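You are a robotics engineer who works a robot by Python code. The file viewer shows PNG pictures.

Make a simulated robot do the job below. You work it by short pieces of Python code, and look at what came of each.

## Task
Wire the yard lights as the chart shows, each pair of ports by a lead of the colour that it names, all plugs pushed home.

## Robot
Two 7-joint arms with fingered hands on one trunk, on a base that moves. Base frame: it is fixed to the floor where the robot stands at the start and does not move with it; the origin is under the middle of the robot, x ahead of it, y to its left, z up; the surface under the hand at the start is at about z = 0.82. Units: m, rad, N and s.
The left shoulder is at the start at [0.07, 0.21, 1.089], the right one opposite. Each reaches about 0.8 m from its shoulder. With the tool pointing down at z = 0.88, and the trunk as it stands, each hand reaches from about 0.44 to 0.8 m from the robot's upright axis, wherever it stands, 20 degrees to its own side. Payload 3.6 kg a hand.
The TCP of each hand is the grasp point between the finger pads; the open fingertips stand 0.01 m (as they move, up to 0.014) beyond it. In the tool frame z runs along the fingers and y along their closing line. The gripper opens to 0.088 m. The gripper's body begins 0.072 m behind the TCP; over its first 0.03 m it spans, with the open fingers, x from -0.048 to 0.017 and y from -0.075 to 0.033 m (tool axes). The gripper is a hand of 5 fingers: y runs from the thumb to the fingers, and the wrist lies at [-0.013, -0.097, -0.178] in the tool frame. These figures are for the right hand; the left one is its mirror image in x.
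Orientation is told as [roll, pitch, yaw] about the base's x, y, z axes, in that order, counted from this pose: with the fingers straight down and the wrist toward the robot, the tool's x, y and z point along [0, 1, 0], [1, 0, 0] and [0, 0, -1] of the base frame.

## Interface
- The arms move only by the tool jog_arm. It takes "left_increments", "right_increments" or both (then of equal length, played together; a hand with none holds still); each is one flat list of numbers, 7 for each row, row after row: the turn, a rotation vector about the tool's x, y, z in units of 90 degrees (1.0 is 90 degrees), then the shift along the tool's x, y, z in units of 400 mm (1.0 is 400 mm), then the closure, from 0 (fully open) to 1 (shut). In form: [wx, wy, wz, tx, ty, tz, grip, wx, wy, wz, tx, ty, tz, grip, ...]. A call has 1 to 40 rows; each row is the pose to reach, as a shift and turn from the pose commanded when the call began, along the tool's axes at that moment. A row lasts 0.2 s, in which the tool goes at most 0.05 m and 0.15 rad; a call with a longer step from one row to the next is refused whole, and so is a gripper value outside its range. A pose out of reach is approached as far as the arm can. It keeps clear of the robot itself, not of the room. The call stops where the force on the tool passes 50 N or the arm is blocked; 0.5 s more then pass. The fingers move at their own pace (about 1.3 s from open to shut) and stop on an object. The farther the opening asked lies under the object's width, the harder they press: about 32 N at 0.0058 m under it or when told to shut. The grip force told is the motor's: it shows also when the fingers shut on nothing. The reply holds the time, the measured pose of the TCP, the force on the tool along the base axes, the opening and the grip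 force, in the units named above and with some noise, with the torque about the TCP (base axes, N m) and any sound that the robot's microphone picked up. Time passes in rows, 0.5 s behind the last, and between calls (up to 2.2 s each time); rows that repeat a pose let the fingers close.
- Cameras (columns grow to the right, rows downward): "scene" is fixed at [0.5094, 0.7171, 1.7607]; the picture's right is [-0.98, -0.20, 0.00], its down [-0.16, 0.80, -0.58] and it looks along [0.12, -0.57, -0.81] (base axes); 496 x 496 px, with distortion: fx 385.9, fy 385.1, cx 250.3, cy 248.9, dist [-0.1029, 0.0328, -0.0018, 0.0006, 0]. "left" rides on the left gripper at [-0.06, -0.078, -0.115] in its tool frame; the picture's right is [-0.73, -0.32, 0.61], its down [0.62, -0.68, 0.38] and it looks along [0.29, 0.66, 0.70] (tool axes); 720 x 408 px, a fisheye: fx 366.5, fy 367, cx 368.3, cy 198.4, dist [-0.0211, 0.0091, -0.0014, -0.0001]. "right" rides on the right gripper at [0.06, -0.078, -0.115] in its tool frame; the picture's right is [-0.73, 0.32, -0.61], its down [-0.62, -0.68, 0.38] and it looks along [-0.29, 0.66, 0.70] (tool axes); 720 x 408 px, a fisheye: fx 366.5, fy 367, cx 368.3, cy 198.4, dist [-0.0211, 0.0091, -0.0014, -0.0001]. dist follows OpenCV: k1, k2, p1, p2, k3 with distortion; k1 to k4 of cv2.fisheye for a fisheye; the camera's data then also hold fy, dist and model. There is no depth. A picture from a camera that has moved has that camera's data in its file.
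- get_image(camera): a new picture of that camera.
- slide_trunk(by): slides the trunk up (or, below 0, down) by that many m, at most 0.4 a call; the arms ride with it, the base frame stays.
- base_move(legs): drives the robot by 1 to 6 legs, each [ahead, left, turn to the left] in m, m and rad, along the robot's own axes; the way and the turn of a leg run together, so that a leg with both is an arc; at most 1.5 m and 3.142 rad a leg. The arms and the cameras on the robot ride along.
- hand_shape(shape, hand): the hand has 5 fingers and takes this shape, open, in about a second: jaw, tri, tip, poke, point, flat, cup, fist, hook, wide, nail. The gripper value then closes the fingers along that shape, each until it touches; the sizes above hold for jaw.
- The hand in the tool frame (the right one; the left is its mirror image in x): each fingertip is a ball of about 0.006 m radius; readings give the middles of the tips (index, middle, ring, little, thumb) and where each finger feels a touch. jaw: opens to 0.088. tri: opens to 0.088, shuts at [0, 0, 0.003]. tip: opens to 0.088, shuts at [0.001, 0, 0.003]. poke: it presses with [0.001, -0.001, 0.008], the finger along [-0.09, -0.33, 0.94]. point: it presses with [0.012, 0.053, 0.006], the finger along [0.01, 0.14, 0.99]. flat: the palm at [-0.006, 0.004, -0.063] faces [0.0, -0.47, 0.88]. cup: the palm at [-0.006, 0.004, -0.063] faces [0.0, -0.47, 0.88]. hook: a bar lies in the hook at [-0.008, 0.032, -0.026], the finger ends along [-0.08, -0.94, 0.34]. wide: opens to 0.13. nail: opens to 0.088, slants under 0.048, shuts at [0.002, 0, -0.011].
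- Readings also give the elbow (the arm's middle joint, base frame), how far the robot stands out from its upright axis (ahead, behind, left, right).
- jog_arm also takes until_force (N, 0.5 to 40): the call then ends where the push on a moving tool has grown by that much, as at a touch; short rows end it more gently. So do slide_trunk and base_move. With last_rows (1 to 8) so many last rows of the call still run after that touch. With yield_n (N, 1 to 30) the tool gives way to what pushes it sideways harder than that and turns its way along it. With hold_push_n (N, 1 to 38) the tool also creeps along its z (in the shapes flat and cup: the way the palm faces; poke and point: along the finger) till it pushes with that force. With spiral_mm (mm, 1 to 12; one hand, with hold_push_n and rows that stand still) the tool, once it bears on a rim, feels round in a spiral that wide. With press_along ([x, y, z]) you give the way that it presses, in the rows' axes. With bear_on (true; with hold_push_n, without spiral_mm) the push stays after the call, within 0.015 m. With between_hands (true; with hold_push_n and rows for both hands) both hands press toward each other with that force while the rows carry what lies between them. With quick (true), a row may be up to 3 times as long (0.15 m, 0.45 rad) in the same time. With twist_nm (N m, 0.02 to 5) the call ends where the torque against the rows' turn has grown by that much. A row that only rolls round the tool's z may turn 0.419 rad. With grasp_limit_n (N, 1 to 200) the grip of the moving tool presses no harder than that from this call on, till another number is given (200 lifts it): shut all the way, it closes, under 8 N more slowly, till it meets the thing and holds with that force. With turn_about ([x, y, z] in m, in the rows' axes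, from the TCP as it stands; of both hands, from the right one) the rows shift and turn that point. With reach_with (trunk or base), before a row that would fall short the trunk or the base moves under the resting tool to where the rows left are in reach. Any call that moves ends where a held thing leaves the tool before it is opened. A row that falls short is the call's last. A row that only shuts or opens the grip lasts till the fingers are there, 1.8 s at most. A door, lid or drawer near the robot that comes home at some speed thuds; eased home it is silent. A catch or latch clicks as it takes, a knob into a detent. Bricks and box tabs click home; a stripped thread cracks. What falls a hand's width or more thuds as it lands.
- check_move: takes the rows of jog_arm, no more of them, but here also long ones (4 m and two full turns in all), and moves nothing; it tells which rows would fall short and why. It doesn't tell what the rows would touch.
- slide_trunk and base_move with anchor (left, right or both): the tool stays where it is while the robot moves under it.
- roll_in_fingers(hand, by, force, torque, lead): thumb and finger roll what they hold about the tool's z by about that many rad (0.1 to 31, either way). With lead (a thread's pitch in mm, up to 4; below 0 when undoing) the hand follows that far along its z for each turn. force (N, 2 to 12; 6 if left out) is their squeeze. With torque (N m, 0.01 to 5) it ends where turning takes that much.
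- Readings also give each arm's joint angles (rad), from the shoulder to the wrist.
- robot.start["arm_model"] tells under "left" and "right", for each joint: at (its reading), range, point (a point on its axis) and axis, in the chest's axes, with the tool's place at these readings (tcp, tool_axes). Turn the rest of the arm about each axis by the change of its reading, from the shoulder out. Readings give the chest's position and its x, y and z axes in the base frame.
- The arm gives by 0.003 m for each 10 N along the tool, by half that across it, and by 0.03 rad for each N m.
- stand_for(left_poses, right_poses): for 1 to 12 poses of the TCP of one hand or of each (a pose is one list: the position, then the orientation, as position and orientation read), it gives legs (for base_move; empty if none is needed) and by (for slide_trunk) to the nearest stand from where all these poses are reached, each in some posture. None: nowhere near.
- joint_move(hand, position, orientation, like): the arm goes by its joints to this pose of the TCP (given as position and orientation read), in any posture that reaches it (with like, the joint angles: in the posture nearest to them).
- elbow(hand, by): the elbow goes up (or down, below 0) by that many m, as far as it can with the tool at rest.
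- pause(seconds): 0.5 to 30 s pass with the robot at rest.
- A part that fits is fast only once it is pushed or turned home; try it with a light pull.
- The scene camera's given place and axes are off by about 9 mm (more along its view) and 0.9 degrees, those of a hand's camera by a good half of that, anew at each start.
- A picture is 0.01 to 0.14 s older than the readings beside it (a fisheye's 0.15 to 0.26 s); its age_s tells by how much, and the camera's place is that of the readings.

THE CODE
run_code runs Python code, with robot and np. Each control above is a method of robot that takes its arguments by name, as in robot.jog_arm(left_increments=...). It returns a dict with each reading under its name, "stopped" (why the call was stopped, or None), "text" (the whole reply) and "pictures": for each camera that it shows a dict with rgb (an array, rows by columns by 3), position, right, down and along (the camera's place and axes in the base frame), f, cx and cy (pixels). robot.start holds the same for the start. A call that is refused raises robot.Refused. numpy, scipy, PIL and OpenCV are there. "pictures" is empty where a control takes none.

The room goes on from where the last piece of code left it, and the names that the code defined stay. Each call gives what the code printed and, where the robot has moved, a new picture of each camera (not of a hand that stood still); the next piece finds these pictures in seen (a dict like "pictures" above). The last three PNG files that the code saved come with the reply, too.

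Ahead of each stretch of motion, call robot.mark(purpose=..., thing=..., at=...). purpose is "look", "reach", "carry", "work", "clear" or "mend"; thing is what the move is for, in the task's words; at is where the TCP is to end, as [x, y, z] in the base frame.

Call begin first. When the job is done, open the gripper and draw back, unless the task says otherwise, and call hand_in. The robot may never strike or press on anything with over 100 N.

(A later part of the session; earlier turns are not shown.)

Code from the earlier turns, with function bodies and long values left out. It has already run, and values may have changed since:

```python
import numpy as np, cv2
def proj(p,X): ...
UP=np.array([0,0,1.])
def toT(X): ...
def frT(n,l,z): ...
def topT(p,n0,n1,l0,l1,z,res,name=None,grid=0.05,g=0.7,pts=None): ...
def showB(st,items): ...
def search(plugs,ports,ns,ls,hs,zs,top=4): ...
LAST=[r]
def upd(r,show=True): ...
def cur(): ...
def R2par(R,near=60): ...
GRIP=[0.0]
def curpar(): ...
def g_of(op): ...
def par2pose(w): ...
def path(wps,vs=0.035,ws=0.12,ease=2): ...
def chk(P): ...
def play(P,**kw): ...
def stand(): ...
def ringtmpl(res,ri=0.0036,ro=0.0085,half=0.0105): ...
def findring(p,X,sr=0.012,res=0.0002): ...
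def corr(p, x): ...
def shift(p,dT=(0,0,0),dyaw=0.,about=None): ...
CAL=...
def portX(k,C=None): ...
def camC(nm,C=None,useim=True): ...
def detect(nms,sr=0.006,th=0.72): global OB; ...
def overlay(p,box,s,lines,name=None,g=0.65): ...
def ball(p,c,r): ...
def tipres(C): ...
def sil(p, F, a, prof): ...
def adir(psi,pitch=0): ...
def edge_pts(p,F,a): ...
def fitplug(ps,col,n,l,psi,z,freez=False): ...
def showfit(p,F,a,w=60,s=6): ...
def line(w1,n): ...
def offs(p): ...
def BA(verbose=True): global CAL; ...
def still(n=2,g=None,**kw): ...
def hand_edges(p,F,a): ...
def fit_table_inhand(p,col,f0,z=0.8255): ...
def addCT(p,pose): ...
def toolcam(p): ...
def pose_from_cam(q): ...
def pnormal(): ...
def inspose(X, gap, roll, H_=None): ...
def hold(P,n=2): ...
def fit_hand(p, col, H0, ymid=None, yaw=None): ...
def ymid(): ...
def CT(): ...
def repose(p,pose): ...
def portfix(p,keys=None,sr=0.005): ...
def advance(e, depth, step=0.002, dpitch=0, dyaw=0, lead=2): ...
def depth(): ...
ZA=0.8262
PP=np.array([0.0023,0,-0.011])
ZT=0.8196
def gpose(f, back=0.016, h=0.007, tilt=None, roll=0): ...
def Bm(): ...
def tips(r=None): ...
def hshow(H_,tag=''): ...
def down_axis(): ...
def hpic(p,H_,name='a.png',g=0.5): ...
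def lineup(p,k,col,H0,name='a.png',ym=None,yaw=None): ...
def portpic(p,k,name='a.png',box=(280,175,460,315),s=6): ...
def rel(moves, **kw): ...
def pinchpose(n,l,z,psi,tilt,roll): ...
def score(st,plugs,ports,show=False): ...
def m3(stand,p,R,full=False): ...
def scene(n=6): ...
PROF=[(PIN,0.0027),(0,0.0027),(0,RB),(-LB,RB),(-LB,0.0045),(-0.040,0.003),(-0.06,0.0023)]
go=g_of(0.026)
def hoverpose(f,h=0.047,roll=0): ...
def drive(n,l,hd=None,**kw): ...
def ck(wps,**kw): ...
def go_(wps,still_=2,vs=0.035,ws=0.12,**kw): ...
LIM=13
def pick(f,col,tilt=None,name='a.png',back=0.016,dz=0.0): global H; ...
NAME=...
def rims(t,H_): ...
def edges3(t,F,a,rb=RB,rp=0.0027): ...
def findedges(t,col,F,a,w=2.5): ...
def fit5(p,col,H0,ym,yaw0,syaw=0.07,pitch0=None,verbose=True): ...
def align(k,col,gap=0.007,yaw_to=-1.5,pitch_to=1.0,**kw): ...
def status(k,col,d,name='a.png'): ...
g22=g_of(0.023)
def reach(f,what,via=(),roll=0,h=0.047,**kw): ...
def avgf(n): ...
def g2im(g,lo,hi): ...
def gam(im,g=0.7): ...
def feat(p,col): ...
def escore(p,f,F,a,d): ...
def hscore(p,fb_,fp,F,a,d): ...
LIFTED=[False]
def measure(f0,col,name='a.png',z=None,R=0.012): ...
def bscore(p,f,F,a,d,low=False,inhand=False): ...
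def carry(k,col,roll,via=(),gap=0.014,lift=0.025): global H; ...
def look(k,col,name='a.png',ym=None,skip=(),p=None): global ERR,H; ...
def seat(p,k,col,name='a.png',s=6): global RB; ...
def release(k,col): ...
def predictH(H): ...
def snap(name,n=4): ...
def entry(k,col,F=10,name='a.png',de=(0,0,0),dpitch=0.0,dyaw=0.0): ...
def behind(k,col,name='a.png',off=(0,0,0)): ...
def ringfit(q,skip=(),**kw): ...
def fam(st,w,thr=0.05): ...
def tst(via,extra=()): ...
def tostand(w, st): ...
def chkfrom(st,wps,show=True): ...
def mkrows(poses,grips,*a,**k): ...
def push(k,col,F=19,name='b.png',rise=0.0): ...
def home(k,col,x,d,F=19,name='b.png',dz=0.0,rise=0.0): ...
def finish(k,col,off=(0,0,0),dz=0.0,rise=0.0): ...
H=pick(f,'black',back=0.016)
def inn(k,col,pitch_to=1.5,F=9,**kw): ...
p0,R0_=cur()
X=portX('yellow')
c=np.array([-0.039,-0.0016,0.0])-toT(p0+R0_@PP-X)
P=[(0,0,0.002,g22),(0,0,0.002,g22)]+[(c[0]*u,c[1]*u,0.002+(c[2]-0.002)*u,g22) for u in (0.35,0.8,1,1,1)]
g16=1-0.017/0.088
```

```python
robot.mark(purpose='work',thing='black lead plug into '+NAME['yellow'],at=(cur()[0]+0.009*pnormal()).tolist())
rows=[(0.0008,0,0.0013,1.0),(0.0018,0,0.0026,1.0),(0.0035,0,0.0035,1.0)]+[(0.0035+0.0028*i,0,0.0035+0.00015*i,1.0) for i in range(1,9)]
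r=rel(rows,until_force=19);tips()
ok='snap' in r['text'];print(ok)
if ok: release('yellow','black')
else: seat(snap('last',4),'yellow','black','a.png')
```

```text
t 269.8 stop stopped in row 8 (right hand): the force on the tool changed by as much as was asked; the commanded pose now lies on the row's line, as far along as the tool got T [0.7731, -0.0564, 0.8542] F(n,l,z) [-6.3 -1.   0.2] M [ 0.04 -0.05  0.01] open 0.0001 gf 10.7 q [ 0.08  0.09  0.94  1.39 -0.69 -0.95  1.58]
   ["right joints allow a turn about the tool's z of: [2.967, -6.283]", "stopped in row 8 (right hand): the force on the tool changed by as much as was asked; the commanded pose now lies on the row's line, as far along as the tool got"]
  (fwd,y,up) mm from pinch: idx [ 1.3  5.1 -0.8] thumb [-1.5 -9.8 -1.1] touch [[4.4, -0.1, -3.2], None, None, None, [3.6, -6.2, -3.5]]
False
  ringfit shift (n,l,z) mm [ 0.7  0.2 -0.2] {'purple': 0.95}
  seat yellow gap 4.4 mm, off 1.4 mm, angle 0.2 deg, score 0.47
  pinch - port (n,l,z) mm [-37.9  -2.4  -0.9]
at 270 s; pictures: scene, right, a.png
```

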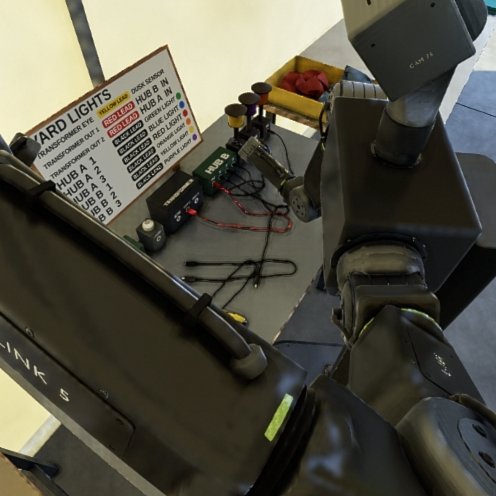

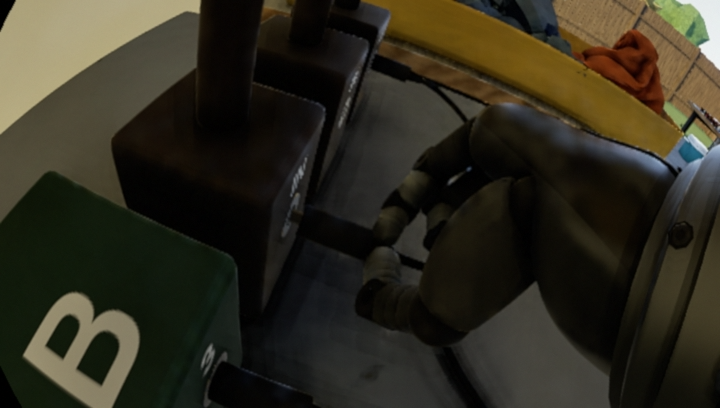

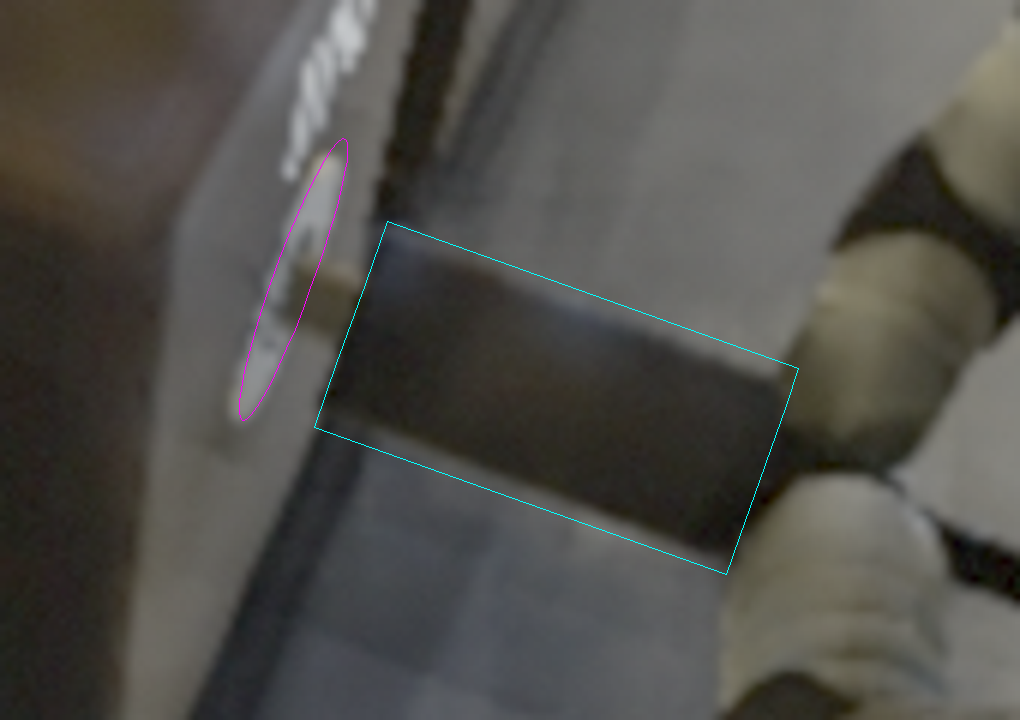

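```python
if push('yellow','black',F=18): release('yellow','black')
```

```text
t 271.5 stop stopped in row 6 (right hand): the force on the tool changed by as much as was asked; the commanded pose now lies on the row's line, as far along as the tool got T [0.7774, -0.0565, 0.8553] F(n,l,z) [-8.8 -0.   0.4] M [-0.03 -0.04  0.02] open 0.0006 gf 11.1 q [ 0.09  0.1   0.94  1.38 -0.7  -0.96  1.58]
   ["right joints allow a turn about the tool's z of: [2.793, -6.283]", 'heard: snap', "stopped in row 6 (right hand): the force on the tool changed by as much as was asked; the commanded pose now lies on the row's line, as far along as the tool got"]
  (fwd,y,up) mm from pinch: idx [ 1.3  5.1 -0.8] thumb [ -1.6 -10.3   0.3] touch [[4.1, 0.4, -3.4], None, None, None, [5.1, -5.7, -3.4]]
  snap heard: True
t 272.7 stop None T [0.773, -0.0561, 0.8544] F(n,l,z) [4.5 0.1 0.6] M [-0.01  0.03 -0.01] open 0.0 gf 10.8 q [ 0.07  0.08  0.94  1.41 -0.69 -0.94  1.58]
   ["right joints allow a turn about the tool's z of: [2.967, -6.283]"]
  ringfit shift (n,l,z) mm [ 0.3 -0.3  0.4] {'purple': 0.94}
  seat yellow gap 0.8 mm, off 0.4 mm, angle -1.3 deg, score 0.53
  pinch - port (n,l,z) mm [-38.4  -2.5  -0.1]
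t 275.0 stop None T [0.7604, -0.0554, 0.887] F(n,l,z) [-0.   0.9 -0.7] M [-0.   -0.02  0.05] open 0.0263 gf 0.1 q [ 0.04  0.04  0.95  1.57 -0.63 -1.03  1.48]
   ["right joints allow a turn about the tool's z of: [3.142, -6.283]"]
at 275 s; pictures: scene, right, c.png
```

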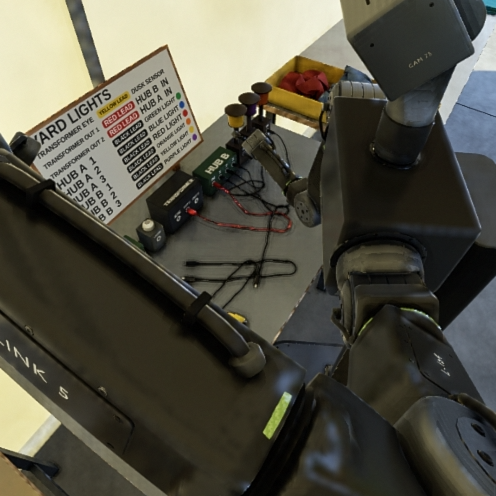

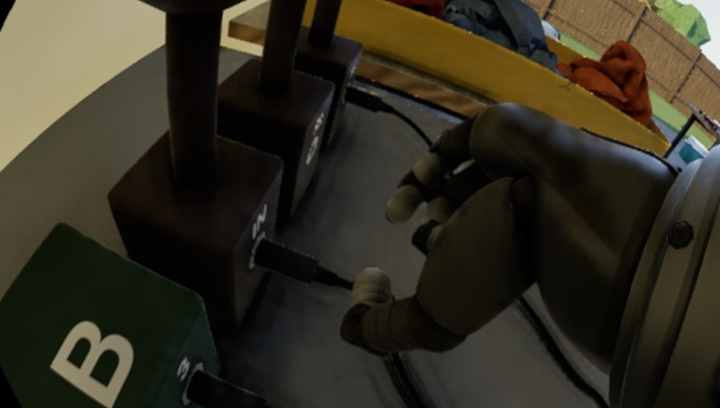

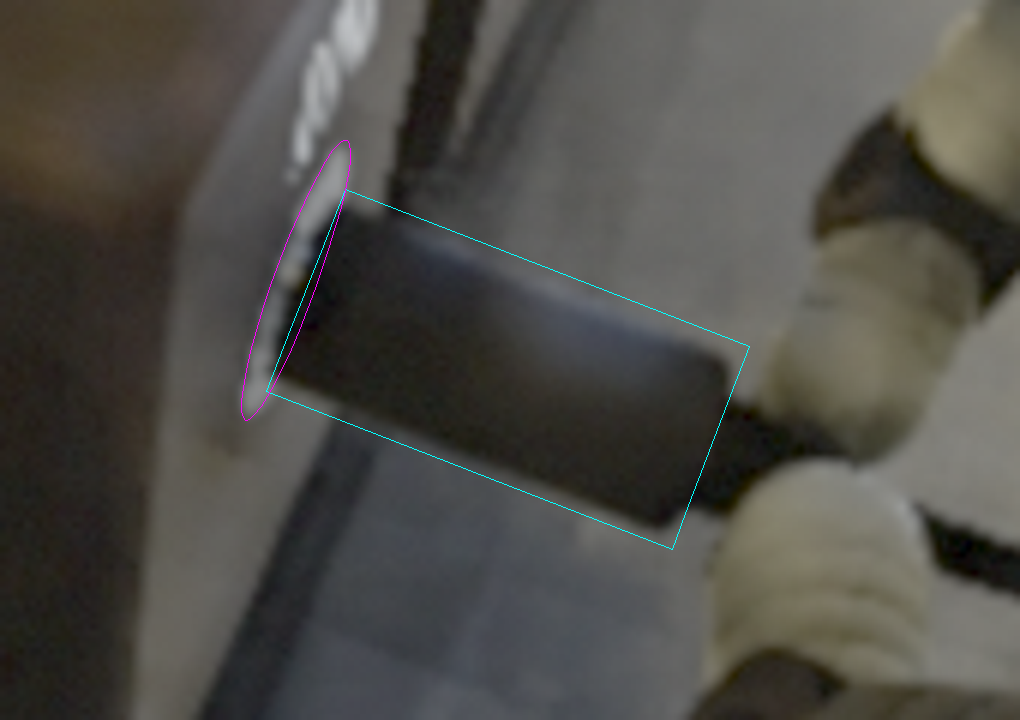

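```python
c=scene(4)
topT(c,0.38,0.85,-0.2,0.5,ZA,0.0007,'a.png')
```

```text
at 275 s; pictures: a.png
```

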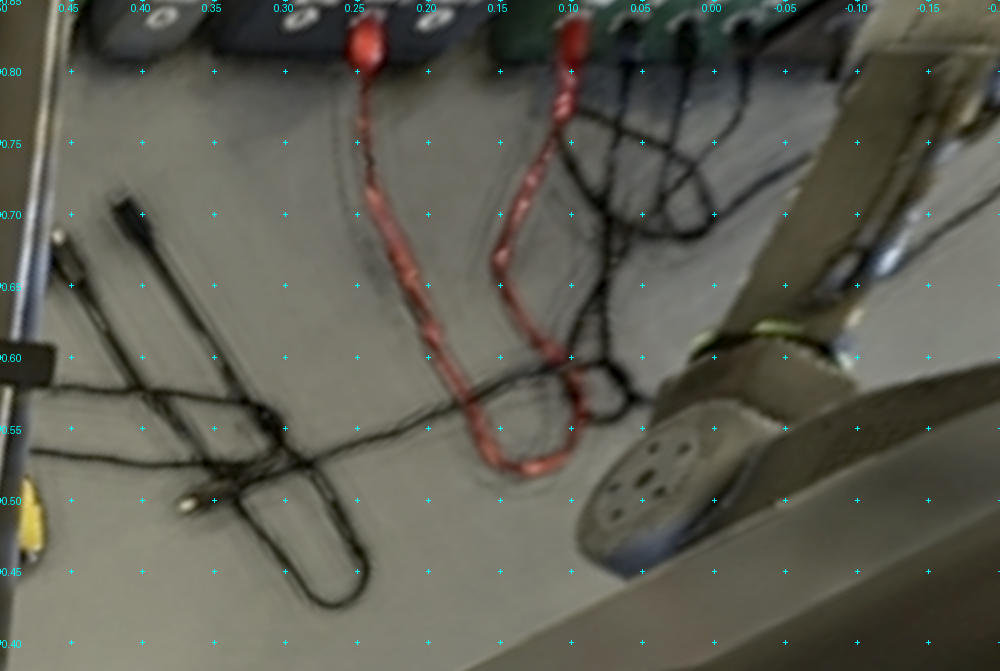

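```python
TILT=33
f0=np.array([0.499,0.362,112.])
reach(f0,'black lead plug',via=[(0.70,-0.03,0.895,10,28,-3),(0.57,0.15,0.895,70,32,0)])
f=measure(f0,'black')
```

```text
t 280.2 stop None T [0.5094, 0.3145, 0.8592] F(n,l,z) [-0.   0.6  1. ] M [0.03 0.02 0.  ] open 0.0263 gf 0.0 q [-0.82  0.69 -0.25  2.06  0.18 -0.24  0.94]
   ["right joints allow a turn about the tool's z of: [1.222, -4.887]"]
plug [0.499, 0.3665, 108.8991, 0.8262] score 0.64
at 280 s; pictures: scene, right, a.png
```

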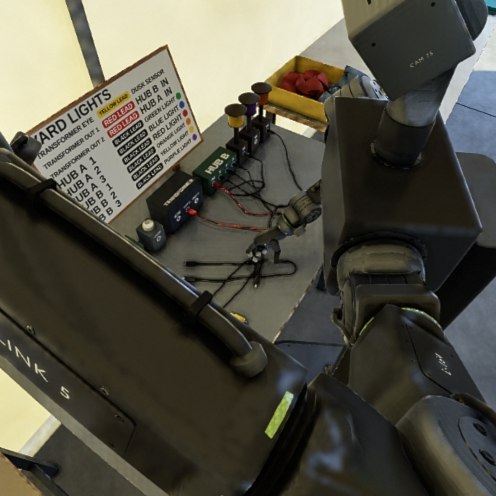

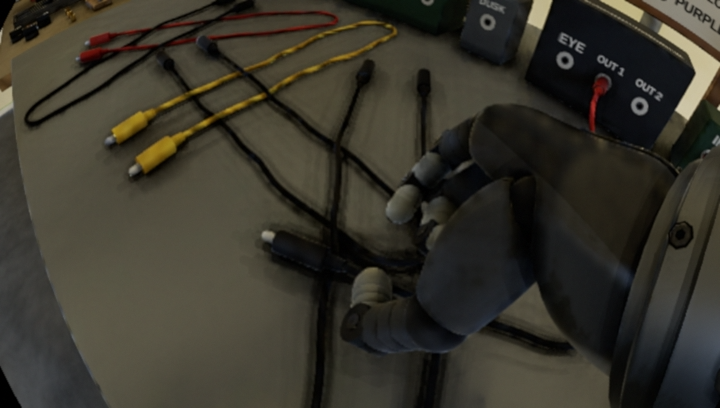

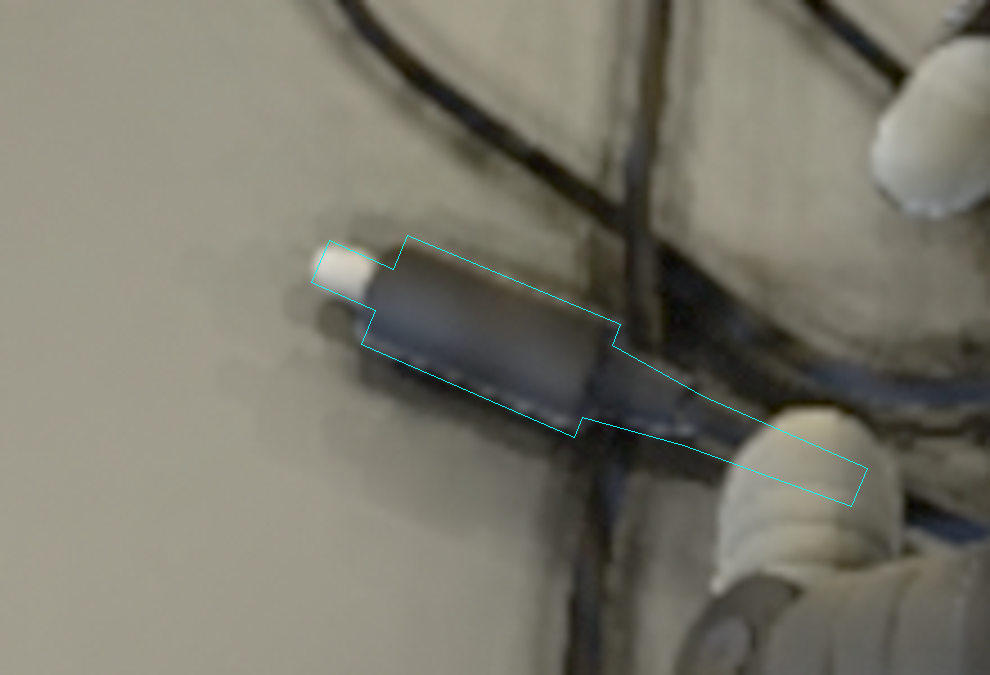

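```python
p=snap('last',4);q=corr(p,CAL['mount']['R'])
r=LAST[0];ft=np.array(r['right_fingertips'])
for tl in (25,30,33):
    wg=gpose(f,h=0.0075,tilt=tl);wg[:3]-=toT(0.002*np.cross(UP,adir(f[2])));pp,RR=par2pose(wg)
    pts=np.array([toT(pp+RR@t) for t in ft]);print(tl,(pts-[0,0,ZT]).round(4).tolist())
I=topT(q,0.45,0.58,0.28,0.41,ZT+0.003,0.00015,'a.png',grid=0.01,g=0.5,pts=pts)
print(PP,Bm())
```

```text
25 [[0.5242, 0.3568, 0.0071], [0.5101, 0.3322, 0.0287], [0.513, 0.3159, 0.0296], [0.5151, 0.3059, 0.0318], [0.488, 0.3448, 0.0075]]
30 [[0.5242, 0.3568, 0.007], [0.5107, 0.3305, 0.0269], [0.5136, 0.3142, 0.0263], [0.5157, 0.3041, 0.0277], [0.488, 0.3448, 0.0074]]
33 [[0.5242, 0.3569, 0.0069], [0.511, 0.3296, 0.0257], [0.5139, 0.3133, 0.0243], [0.516, 0.3032, 0.0251], [0.488, 0.3448, 0.0073]]
[ 0.002  0.    -0.011] [[ 0.839  0.     0.545]
 [ 0.     1.     0.   ]
 [ 0.545  0.    -0.839]]
at 280 s; pictures: a.png
```

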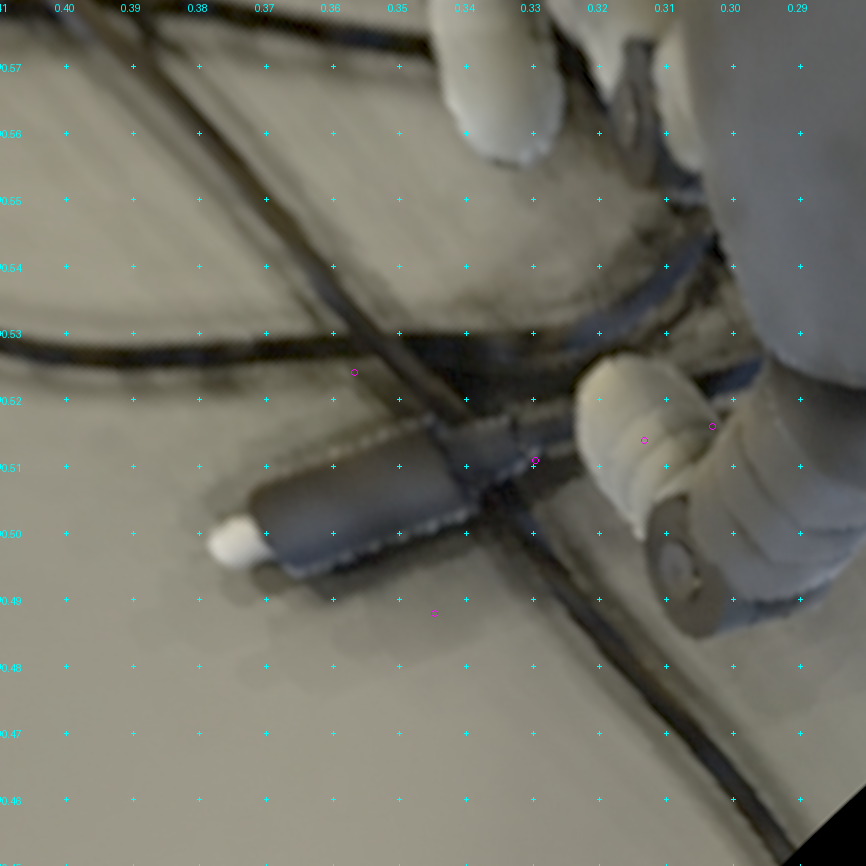

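```python
lf=toT(np.cross(UP,adir(f[2])))
wa=gpose(f,h=0.0125,back=0.013);wa[:3]+=0.003*lf
w1=wa.copy();w1[2]+=0.016;w1[:3]-=toT(0.003*adir(f[2]))
wb=gpose(f,h=0.0105,back=0.015);wb[:3]+=0.019*lf;wb[3]+=5
go_([w1,wa,wb],vs=0.012)
f1=np.array([f[0]+0.016*lf[0],f[1]+0.016*lf[1],f[2]+10])
f2=measure(f1,'black',R=0.008)
```

```text
t 282.5 stop None T [0.4869, 0.352, 0.8191] F(n,l,z) [3.4 1.4 6.4] M [-0.13 -0.13  0.12] open 0.0269 gf 0.0 q [-0.7   0.57 -0.38  1.91  0.12 -0.22  0.86]
   ["right joints allow a turn about the tool's z of: [1.047, -4.887]"]
plug [0.4936, 0.3685, 120.0017, 0.8262] score 0.55
at 283 s; pictures: scene, right, a.png
```

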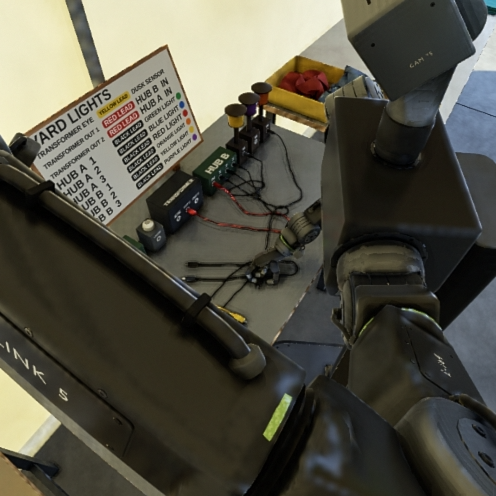

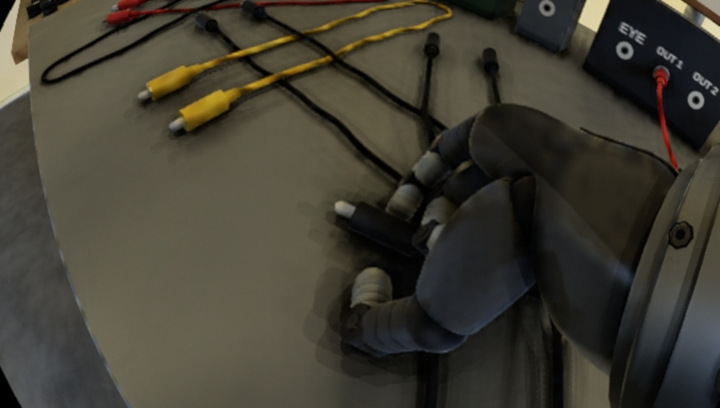

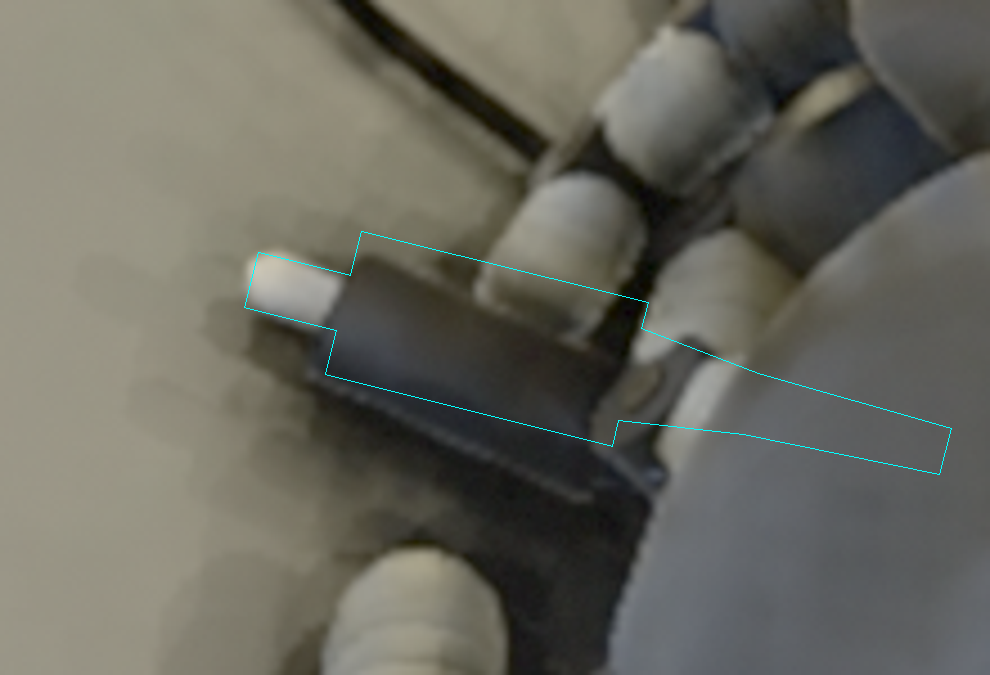

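```python
p=snap('last',4);q=corr(p,CAL['mount']['R'])
for z in (ZA+0.001,):
    f2,s=fitplug([q],'black',0.4925,0.368,104,z);print(f2,s)
F=frT(f2[0],f2[1],z);a=adir(f2[2]);u,v=proj(q,F-0.015*a)[0]
overlay(q,(u-110,v-75,u+110,v+75),4.5,[(sil(q,F,a,PROF),(0,255,255))],'a.png',0.5)
tips();print(curpar(), toT(cur()[0]+cur()[1]@PP))
```

```text
[  0.492   0.367 107.198   0.827] 0.560202500654327
  (fwd,y,up) mm from pinch: idx [-1.3 19.3 -0.6] thumb [ -1.  -19.4  -0.2] touch [[-0.4, 15.2, -2.0], [-16.0, 7.4, 1.0], None, None, None]
[  0.487   0.352   0.819 114.151  32.659  -0.115   0.705] [0.489 0.348 0.83 ]
at 283 s; pictures: a.png
```

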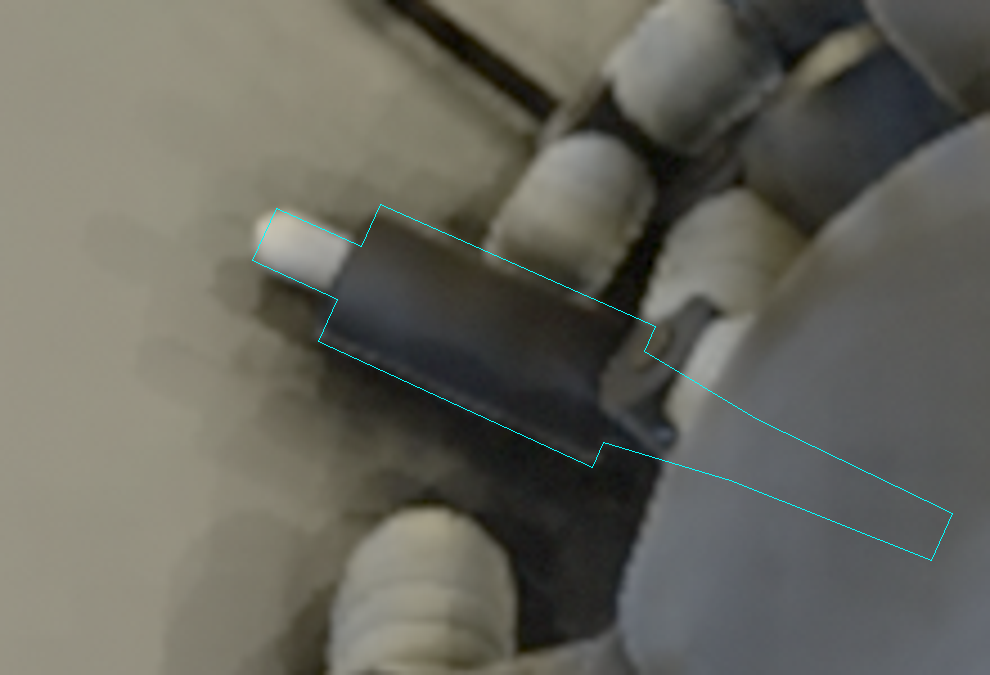

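```python
def grip(f,col,g=go,name='a.png',dz=0.0,push=3):
    global H
    r=upd(robot.jog_arm(right_increments=[0,0,0,0,0,0,g]*3+[0,0,0,0,0,0,1.0]*2,hold_push_n=push,press_along=down_axis(),grasp_limit_n=LIM));GRIP[0]=1.0
    tips();print('  pinch height %.1f'%((cur()[0][2]+(cur()[1]@PP)[2]-ZT)*1000))
    p=snap('last',4)
    q,F,a,sc=fit_table_inhand(p,col,f,ZA+dz);tp,tR=pose_from_cam(q);H={'F':tR.T@(F-tp),'a':tR.T@a,'s':sc};hshow(H,'on table')
    hpic(p,H,name);return H
LIFTED[0]=False
f=f2.copy();lf=toT(np.cross(UP,adir(f[2])))
wg=gpose(f,h=0.0105,back=0.016);wg[:3]-=0.001*lf;wg[6]=g22
w1=(curpar()+wg)/2;w1[2]+=0.002
go_([w1,wg],still_=0,vs=0.012)
H=grip(f,'black',g22)
```

```text
t 284.0 stop None T [0.4945, 0.3554, 0.8186] F(n,l,z) [-2.  -0.6  2.7] M [-0.09 -0.05 -0.02] open 0.0227 gf 0.1 q [-0.74  0.44 -0.3   1.92  0.08 -0.25  0.87]
   ["right joints allow a turn about the tool's z of: [0.873, -4.887]"]
t 286.9 stop None T [0.4942, 0.3554, 0.819] F(n,l,z) [ 0.9 -0.2  2.4] M [-0.04 -0.    0.03] open 0.0061 gf 12.9 q [-0.74  0.44 -0.3   1.92  0.08 -0.25  0.87]
   ["right joints allow a turn about the tool's z of: [0.698, -4.887]"]
  (fwd,y,up) mm from pinch: idx [ 1.1  8.7 -0.6] thumb [ -0.4 -11.8   0.4] touch [[2.2, 4.4, -2.1], None, None, None, [1.0, -7.8, -1.4]]
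  pinch height 9.9
on table front (fwd,y,up) [15.8 -1.5 -3.3] at tips [ 0.   2.4 -3.3] pitch -0.2 yaw -13.9 score 0.41
at 287 s; pictures: scene, right, a.png
```

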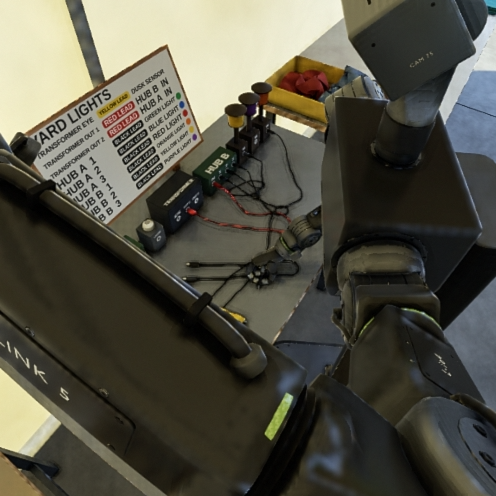

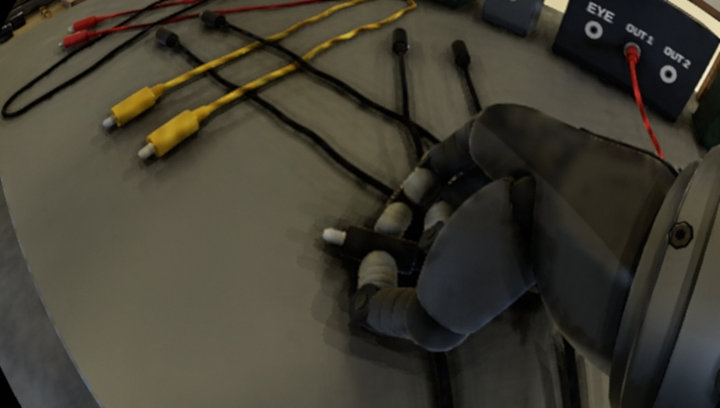

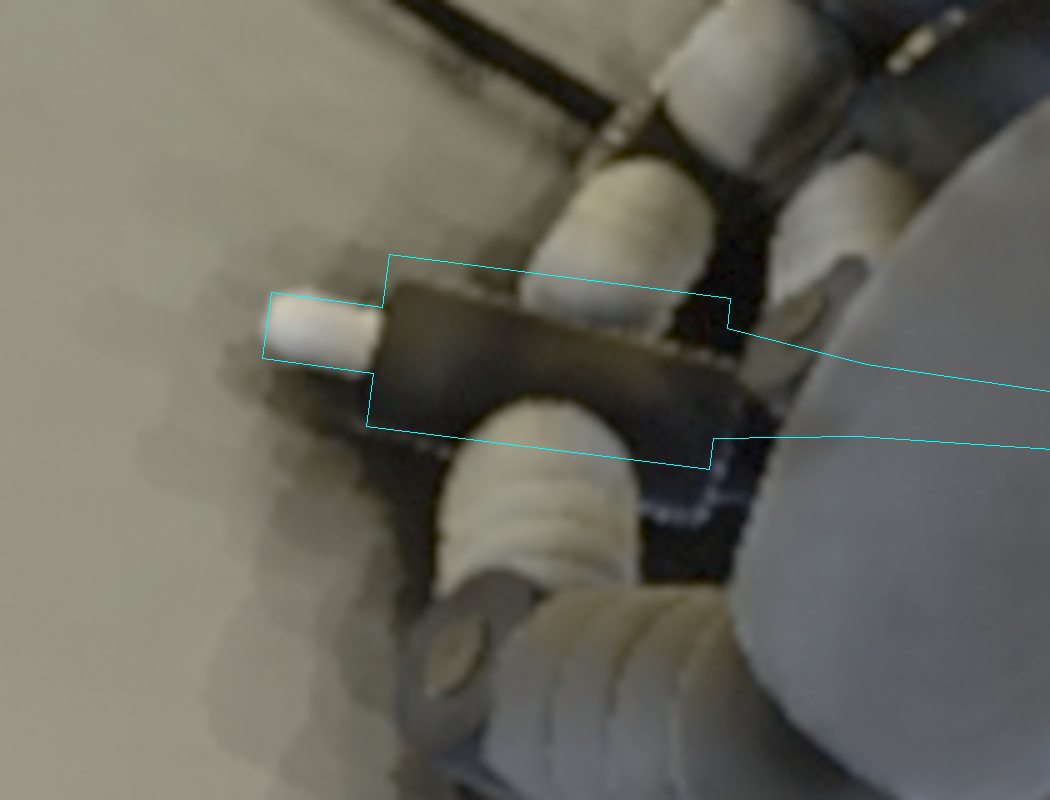

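```python
f3=np.array([0.452,0.422,117.])
robot.mark(purpose='reach',thing='black lead plug',at=frT(*gpose(f3)[:3]).tolist())
w1=curpar();w1[2]+=0.006;w1[0]-=0.004;w1[1]+=0.005
wg=gpose(f3,h=0.0100);wg[:3]-=0.002*toT(np.cross(UP,adir(f3[2])));wg[6]=1.0
w2=wg.copy();w2[2]+=0.004;w2[0]+=0.008;w2[1]-=0.012
go_([w1,w2,wg],still_=1,vs=0.02);tips()
g18=1-0.018/0.088
H=grip(f3,'black',g18)
```

```text
t 289.0 stop None T [0.4586, 0.413, 0.82] F(n,l,z) [ 0.7 -0.5  0.3] M [-0.02 -0.02  0.01] open 0.005 gf 9.5 q [-0.63  0.42 -0.47  1.9   0.06 -0.32  0.79]
   ["right joints allow a turn about the tool's z of: [0.698, -5.061]"]
  (fwd,y,up) mm from pinch: idx [ 1.1  6.9 -0.2] thumb [ -0.1 -12.9  -0.3] touch [[1.0, 3.5, -2.1], None, None, None, [1.1, -9.6, -1.7]]
t 292.6 stop None T [0.4575, 0.4148, 0.8204] F(n,l,z) [0.2 1.1 4.8] M [-0.04 -0.03 -0.03] open 0.0025 gf 13.1 q [-0.64  0.42 -0.47  1.91  0.06 -0.32  0.79]
   ["right joints allow a turn about the tool's z of: [0.698, -5.061]"]
  (fwd,y,up) mm from pinch: idx [1.  3.4 0.3] thumb [ -1.8 -10.6   3.6] touch [[1.1, 1.0, -3.8], None, None, None, [-2.3, -6.9, -0.8]]
  pinch height 11.3
on table front (fwd,y,up) [ 9.  -2.6 -4.7] at tips [ 0.  -2.5 -4.6] pitch -0.3 yaw -0.5 score 0.29
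at 293 s; pictures: scene, right, a.png
```

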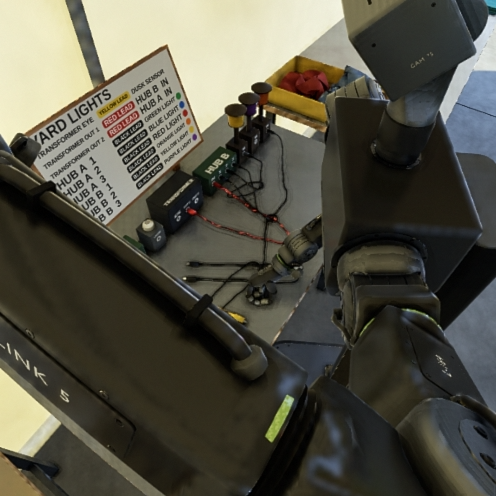

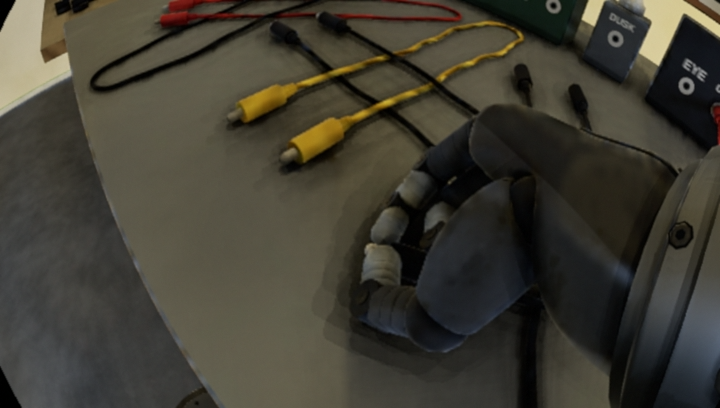

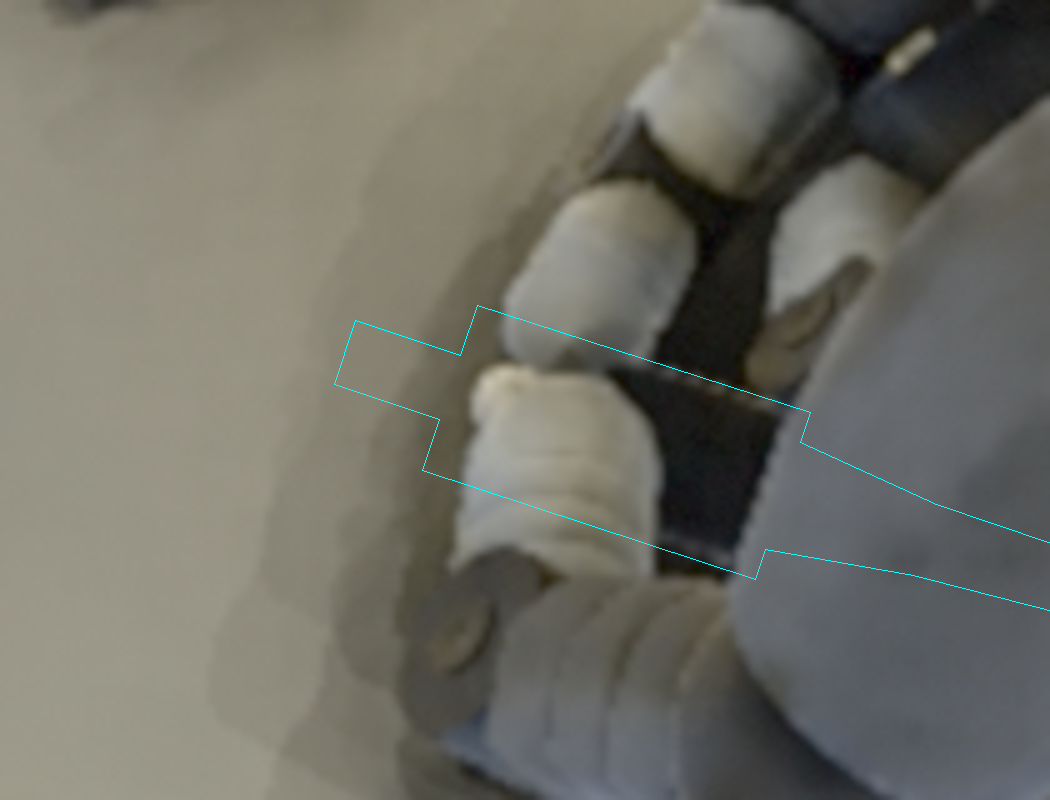

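```python
c=scene(4)
topT(c,0.38,0.85,-0.2,0.5,ZA,0.0007,'a.png')
```

```text
at 293 s; pictures: a.png
```

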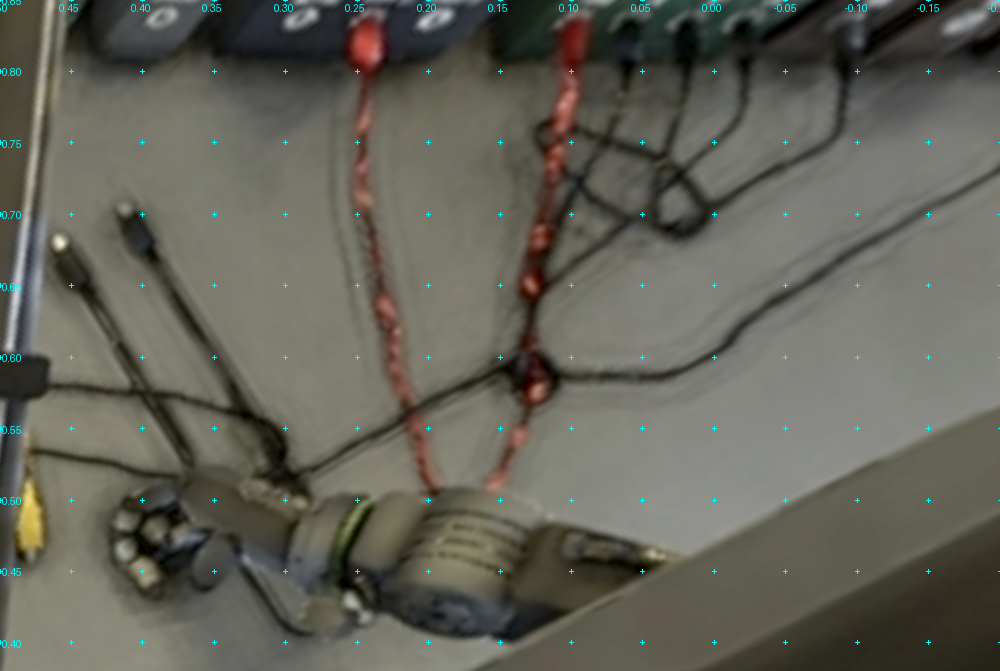

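```python
robot.mark(purpose='mend',thing='black lead plug',at=frT(0.43,0.365,0.82).tolist())
f4=np.array([0.422,0.375,127.])
w1=curpar();w1[2]+=0.004;w1[0]-=0.005
wn=gpose(f4,back=-0.001,h=0.0135);wn[6]=1.0
wo=wn.copy();wo[6]=go
wb=gpose(f4,back=0.020,h=0.020)
P=np.vstack([ck([w1,wn],vs=0.015),wo,wo]);play(P)
go_([wb],vs=0.015)
f=measure(f4,'black',R=0.014)
```

```text
t 295.4 stop None T [0.4224, 0.3754, 0.8226] F(n,l,z) [-0.  -1.9  4.5] M [-0.09 -0.1  -0.02] open 0.0265 gf 0.0 q [-0.67  0.62 -0.56  1.94  0.12 -0.23  0.76]
   ["right joints allow a turn about the tool's z of: [1.047, -4.887]"]
t 297.5 stop None T [0.4292, 0.3657, 0.8264] F(n,l,z) [-0.   0.4  0. ] M [-0.01 -0.01 -0.03] open 0.0264 gf 0.0 q [-0.67  0.68 -0.55  1.96  0.15 -0.22  0.78]
   ["right joints allow a turn about the tool's z of: [1.222, -4.887]"]
plug [0.4231, 0.3683, 139.0438, 0.8262] score 0.63
at 298 s; pictures: scene, right, a.png
```

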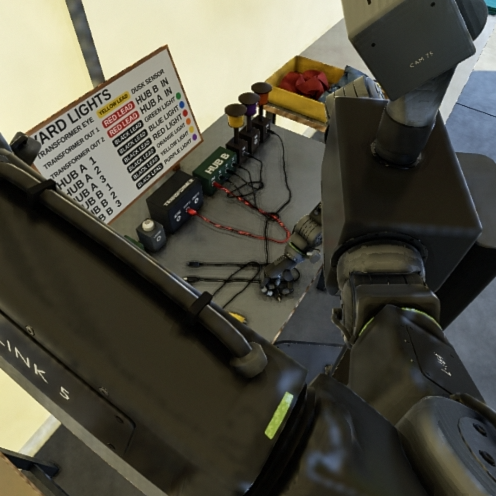

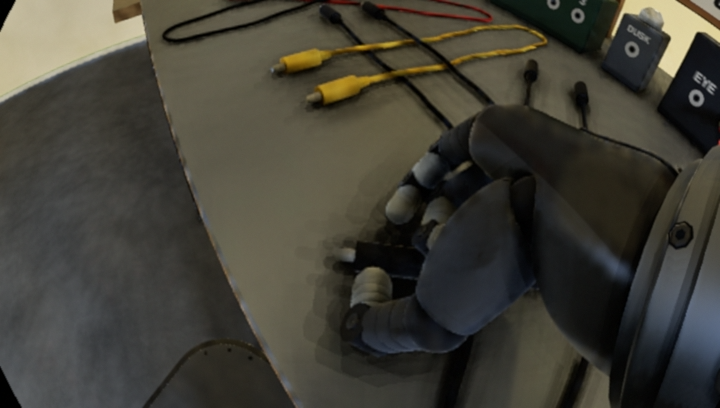

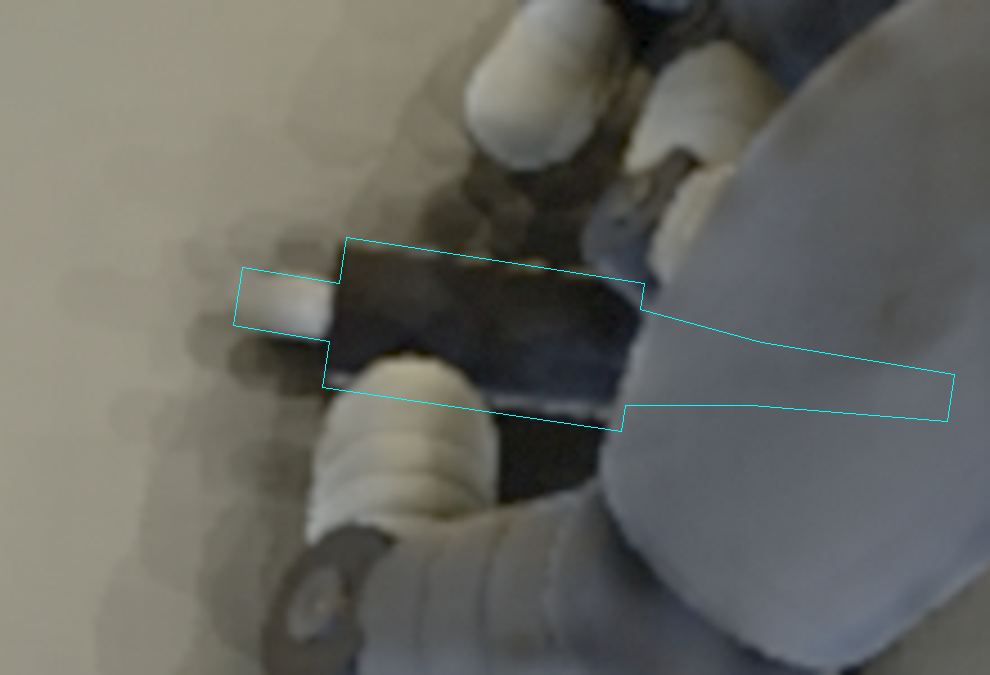

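```python
TILT=32
robot.mark(purpose='reach',thing='black lead plug',at=frT(*gpose(f)[:3]).tolist())
LIFTED[0]=False
wg=gpose(f,h=0.0100,back=0.0165);wg[:3]-=0.001*toT(np.cross(UP,adir(f[2])))
w1=wg.copy();w1[2]+=0.006;w1[3]-=3
go_([w1,wg],still_=0,vs=0.012)
H=grip(f,'black',go)
```

```text
t 298.8 stop None T [0.4332, 0.3603, 0.8206] F(n,l,z) [ 0.6  0.4 -0.2] M [ 0.01  0.01 -0.02] open 0.0265 gf 0.1 q [-0.45  0.85 -0.79  1.92  0.26 -0.17  0.74]
   ["right joints allow a turn about the tool's z of: [1.571, -4.887]"]
t 302.0 stop None T [0.4329, 0.3604, 0.8185] F(n,l,z) [ 0.  -0.4  4.3] M [ 0.    0.02 -0.02] open 0.0058 gf 13.0 q [-0.44  0.85 -0.8   1.9   0.26 -0.16  0.74]
   ["right joints allow a turn about the tool's z of: [1.571, -4.887]"]
  (fwd,y,up) mm from pinch: idx [2.  7.1 0.3] thumb [ -1.  -12.7   0.1] touch [[3.7, 3.8, -1.1], None, None, None, [2.1, -9.4, -1.1]]
  pinch height 9.4
on table front (fwd,y,up) [17.8 -3.3 -2.9] at tips [ 0.  -1.3 -2.8] pitch -0.2 yaw -6.4 score 0.56
at 302 s; pictures: scene, right, a.png
```

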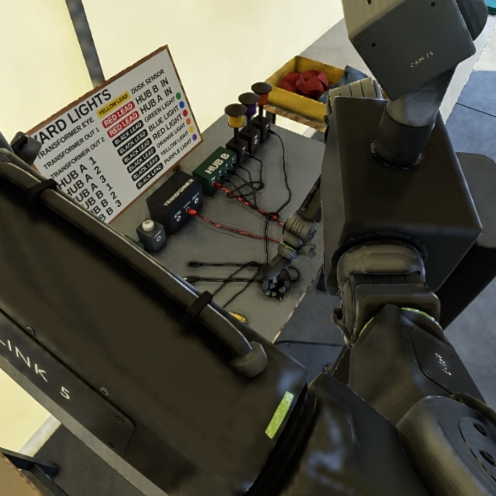

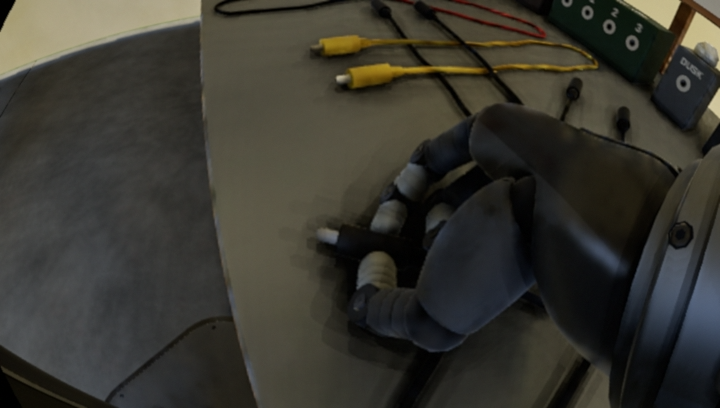

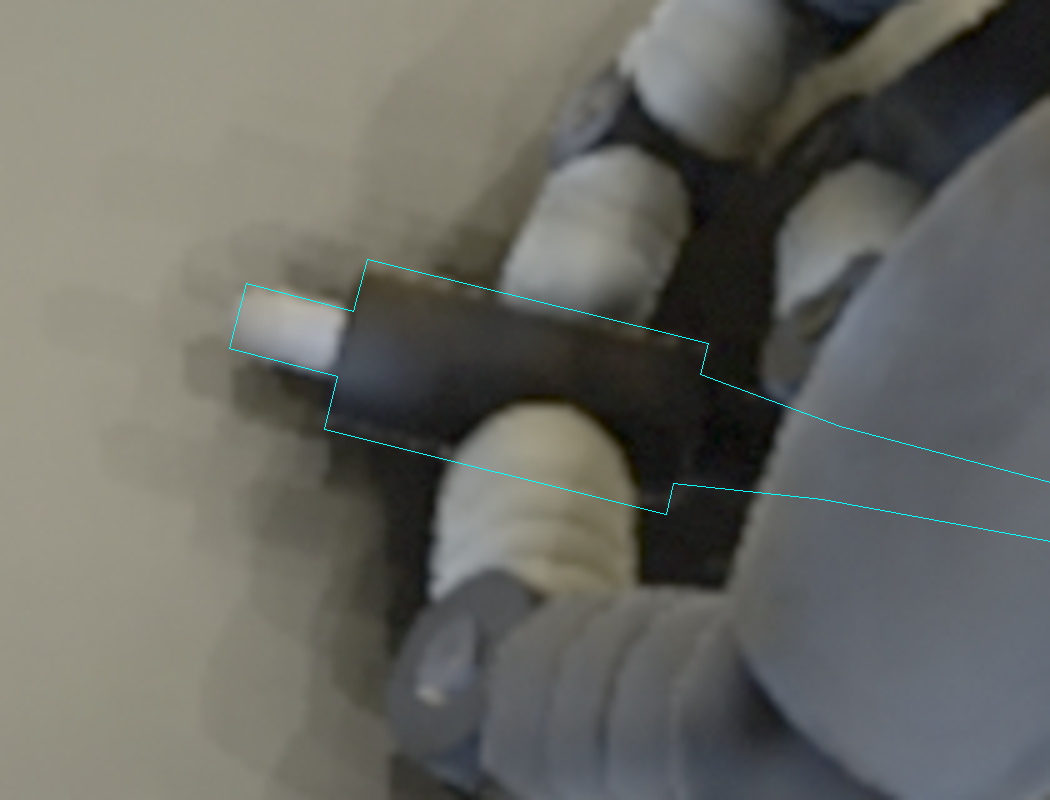

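```python
carry('purple','black',-8,via=[(0.45,0.28,0.875,120,32,0),(0.50,0.10,0.885,80,32,0),(0.63,-0.06,0.885,30,32,-3)])
```

```text
t 310.0 stop None T [0.7752, -0.1367, 0.855] F(n,l,z) [-0.2  0.3  0.7] M [ 0.01 -0.03 -0.02] open 0.0041 gf 13.6 q [ 0.26  0.14  1.33  1.21 -0.73 -0.58  1.3 ]
   ["right joints allow a turn about the tool's z of: [2.094, -2.618]"]
  (fwd,y,up) mm from pinch: idx [ 1.   6.5 -1. ] thumb [ -1.1 -11.7   1.3] touch [[0.5, 3.3, -4.3], None, None, None, [-0.6, -8.6, -4.5]]
  fit5 fwd 17.6 y -2.7 up -4.3 pitch 4.6(1.7) yaw -0.1(1.2) dr -0.73 dl -0.19 cost 11 edges 0.82
  ringfit shift (n,l,z) mm [ 0.7 -0.5  0.7] {'purple': 0.96}
  port - tip (n,l,z) mm [9.7 3.4 3.5] axis yaw -5.2 pitch 1.6 hand [-5.5 29.5 -8.3]
at 310 s; pictures: scene, right, a.png
```

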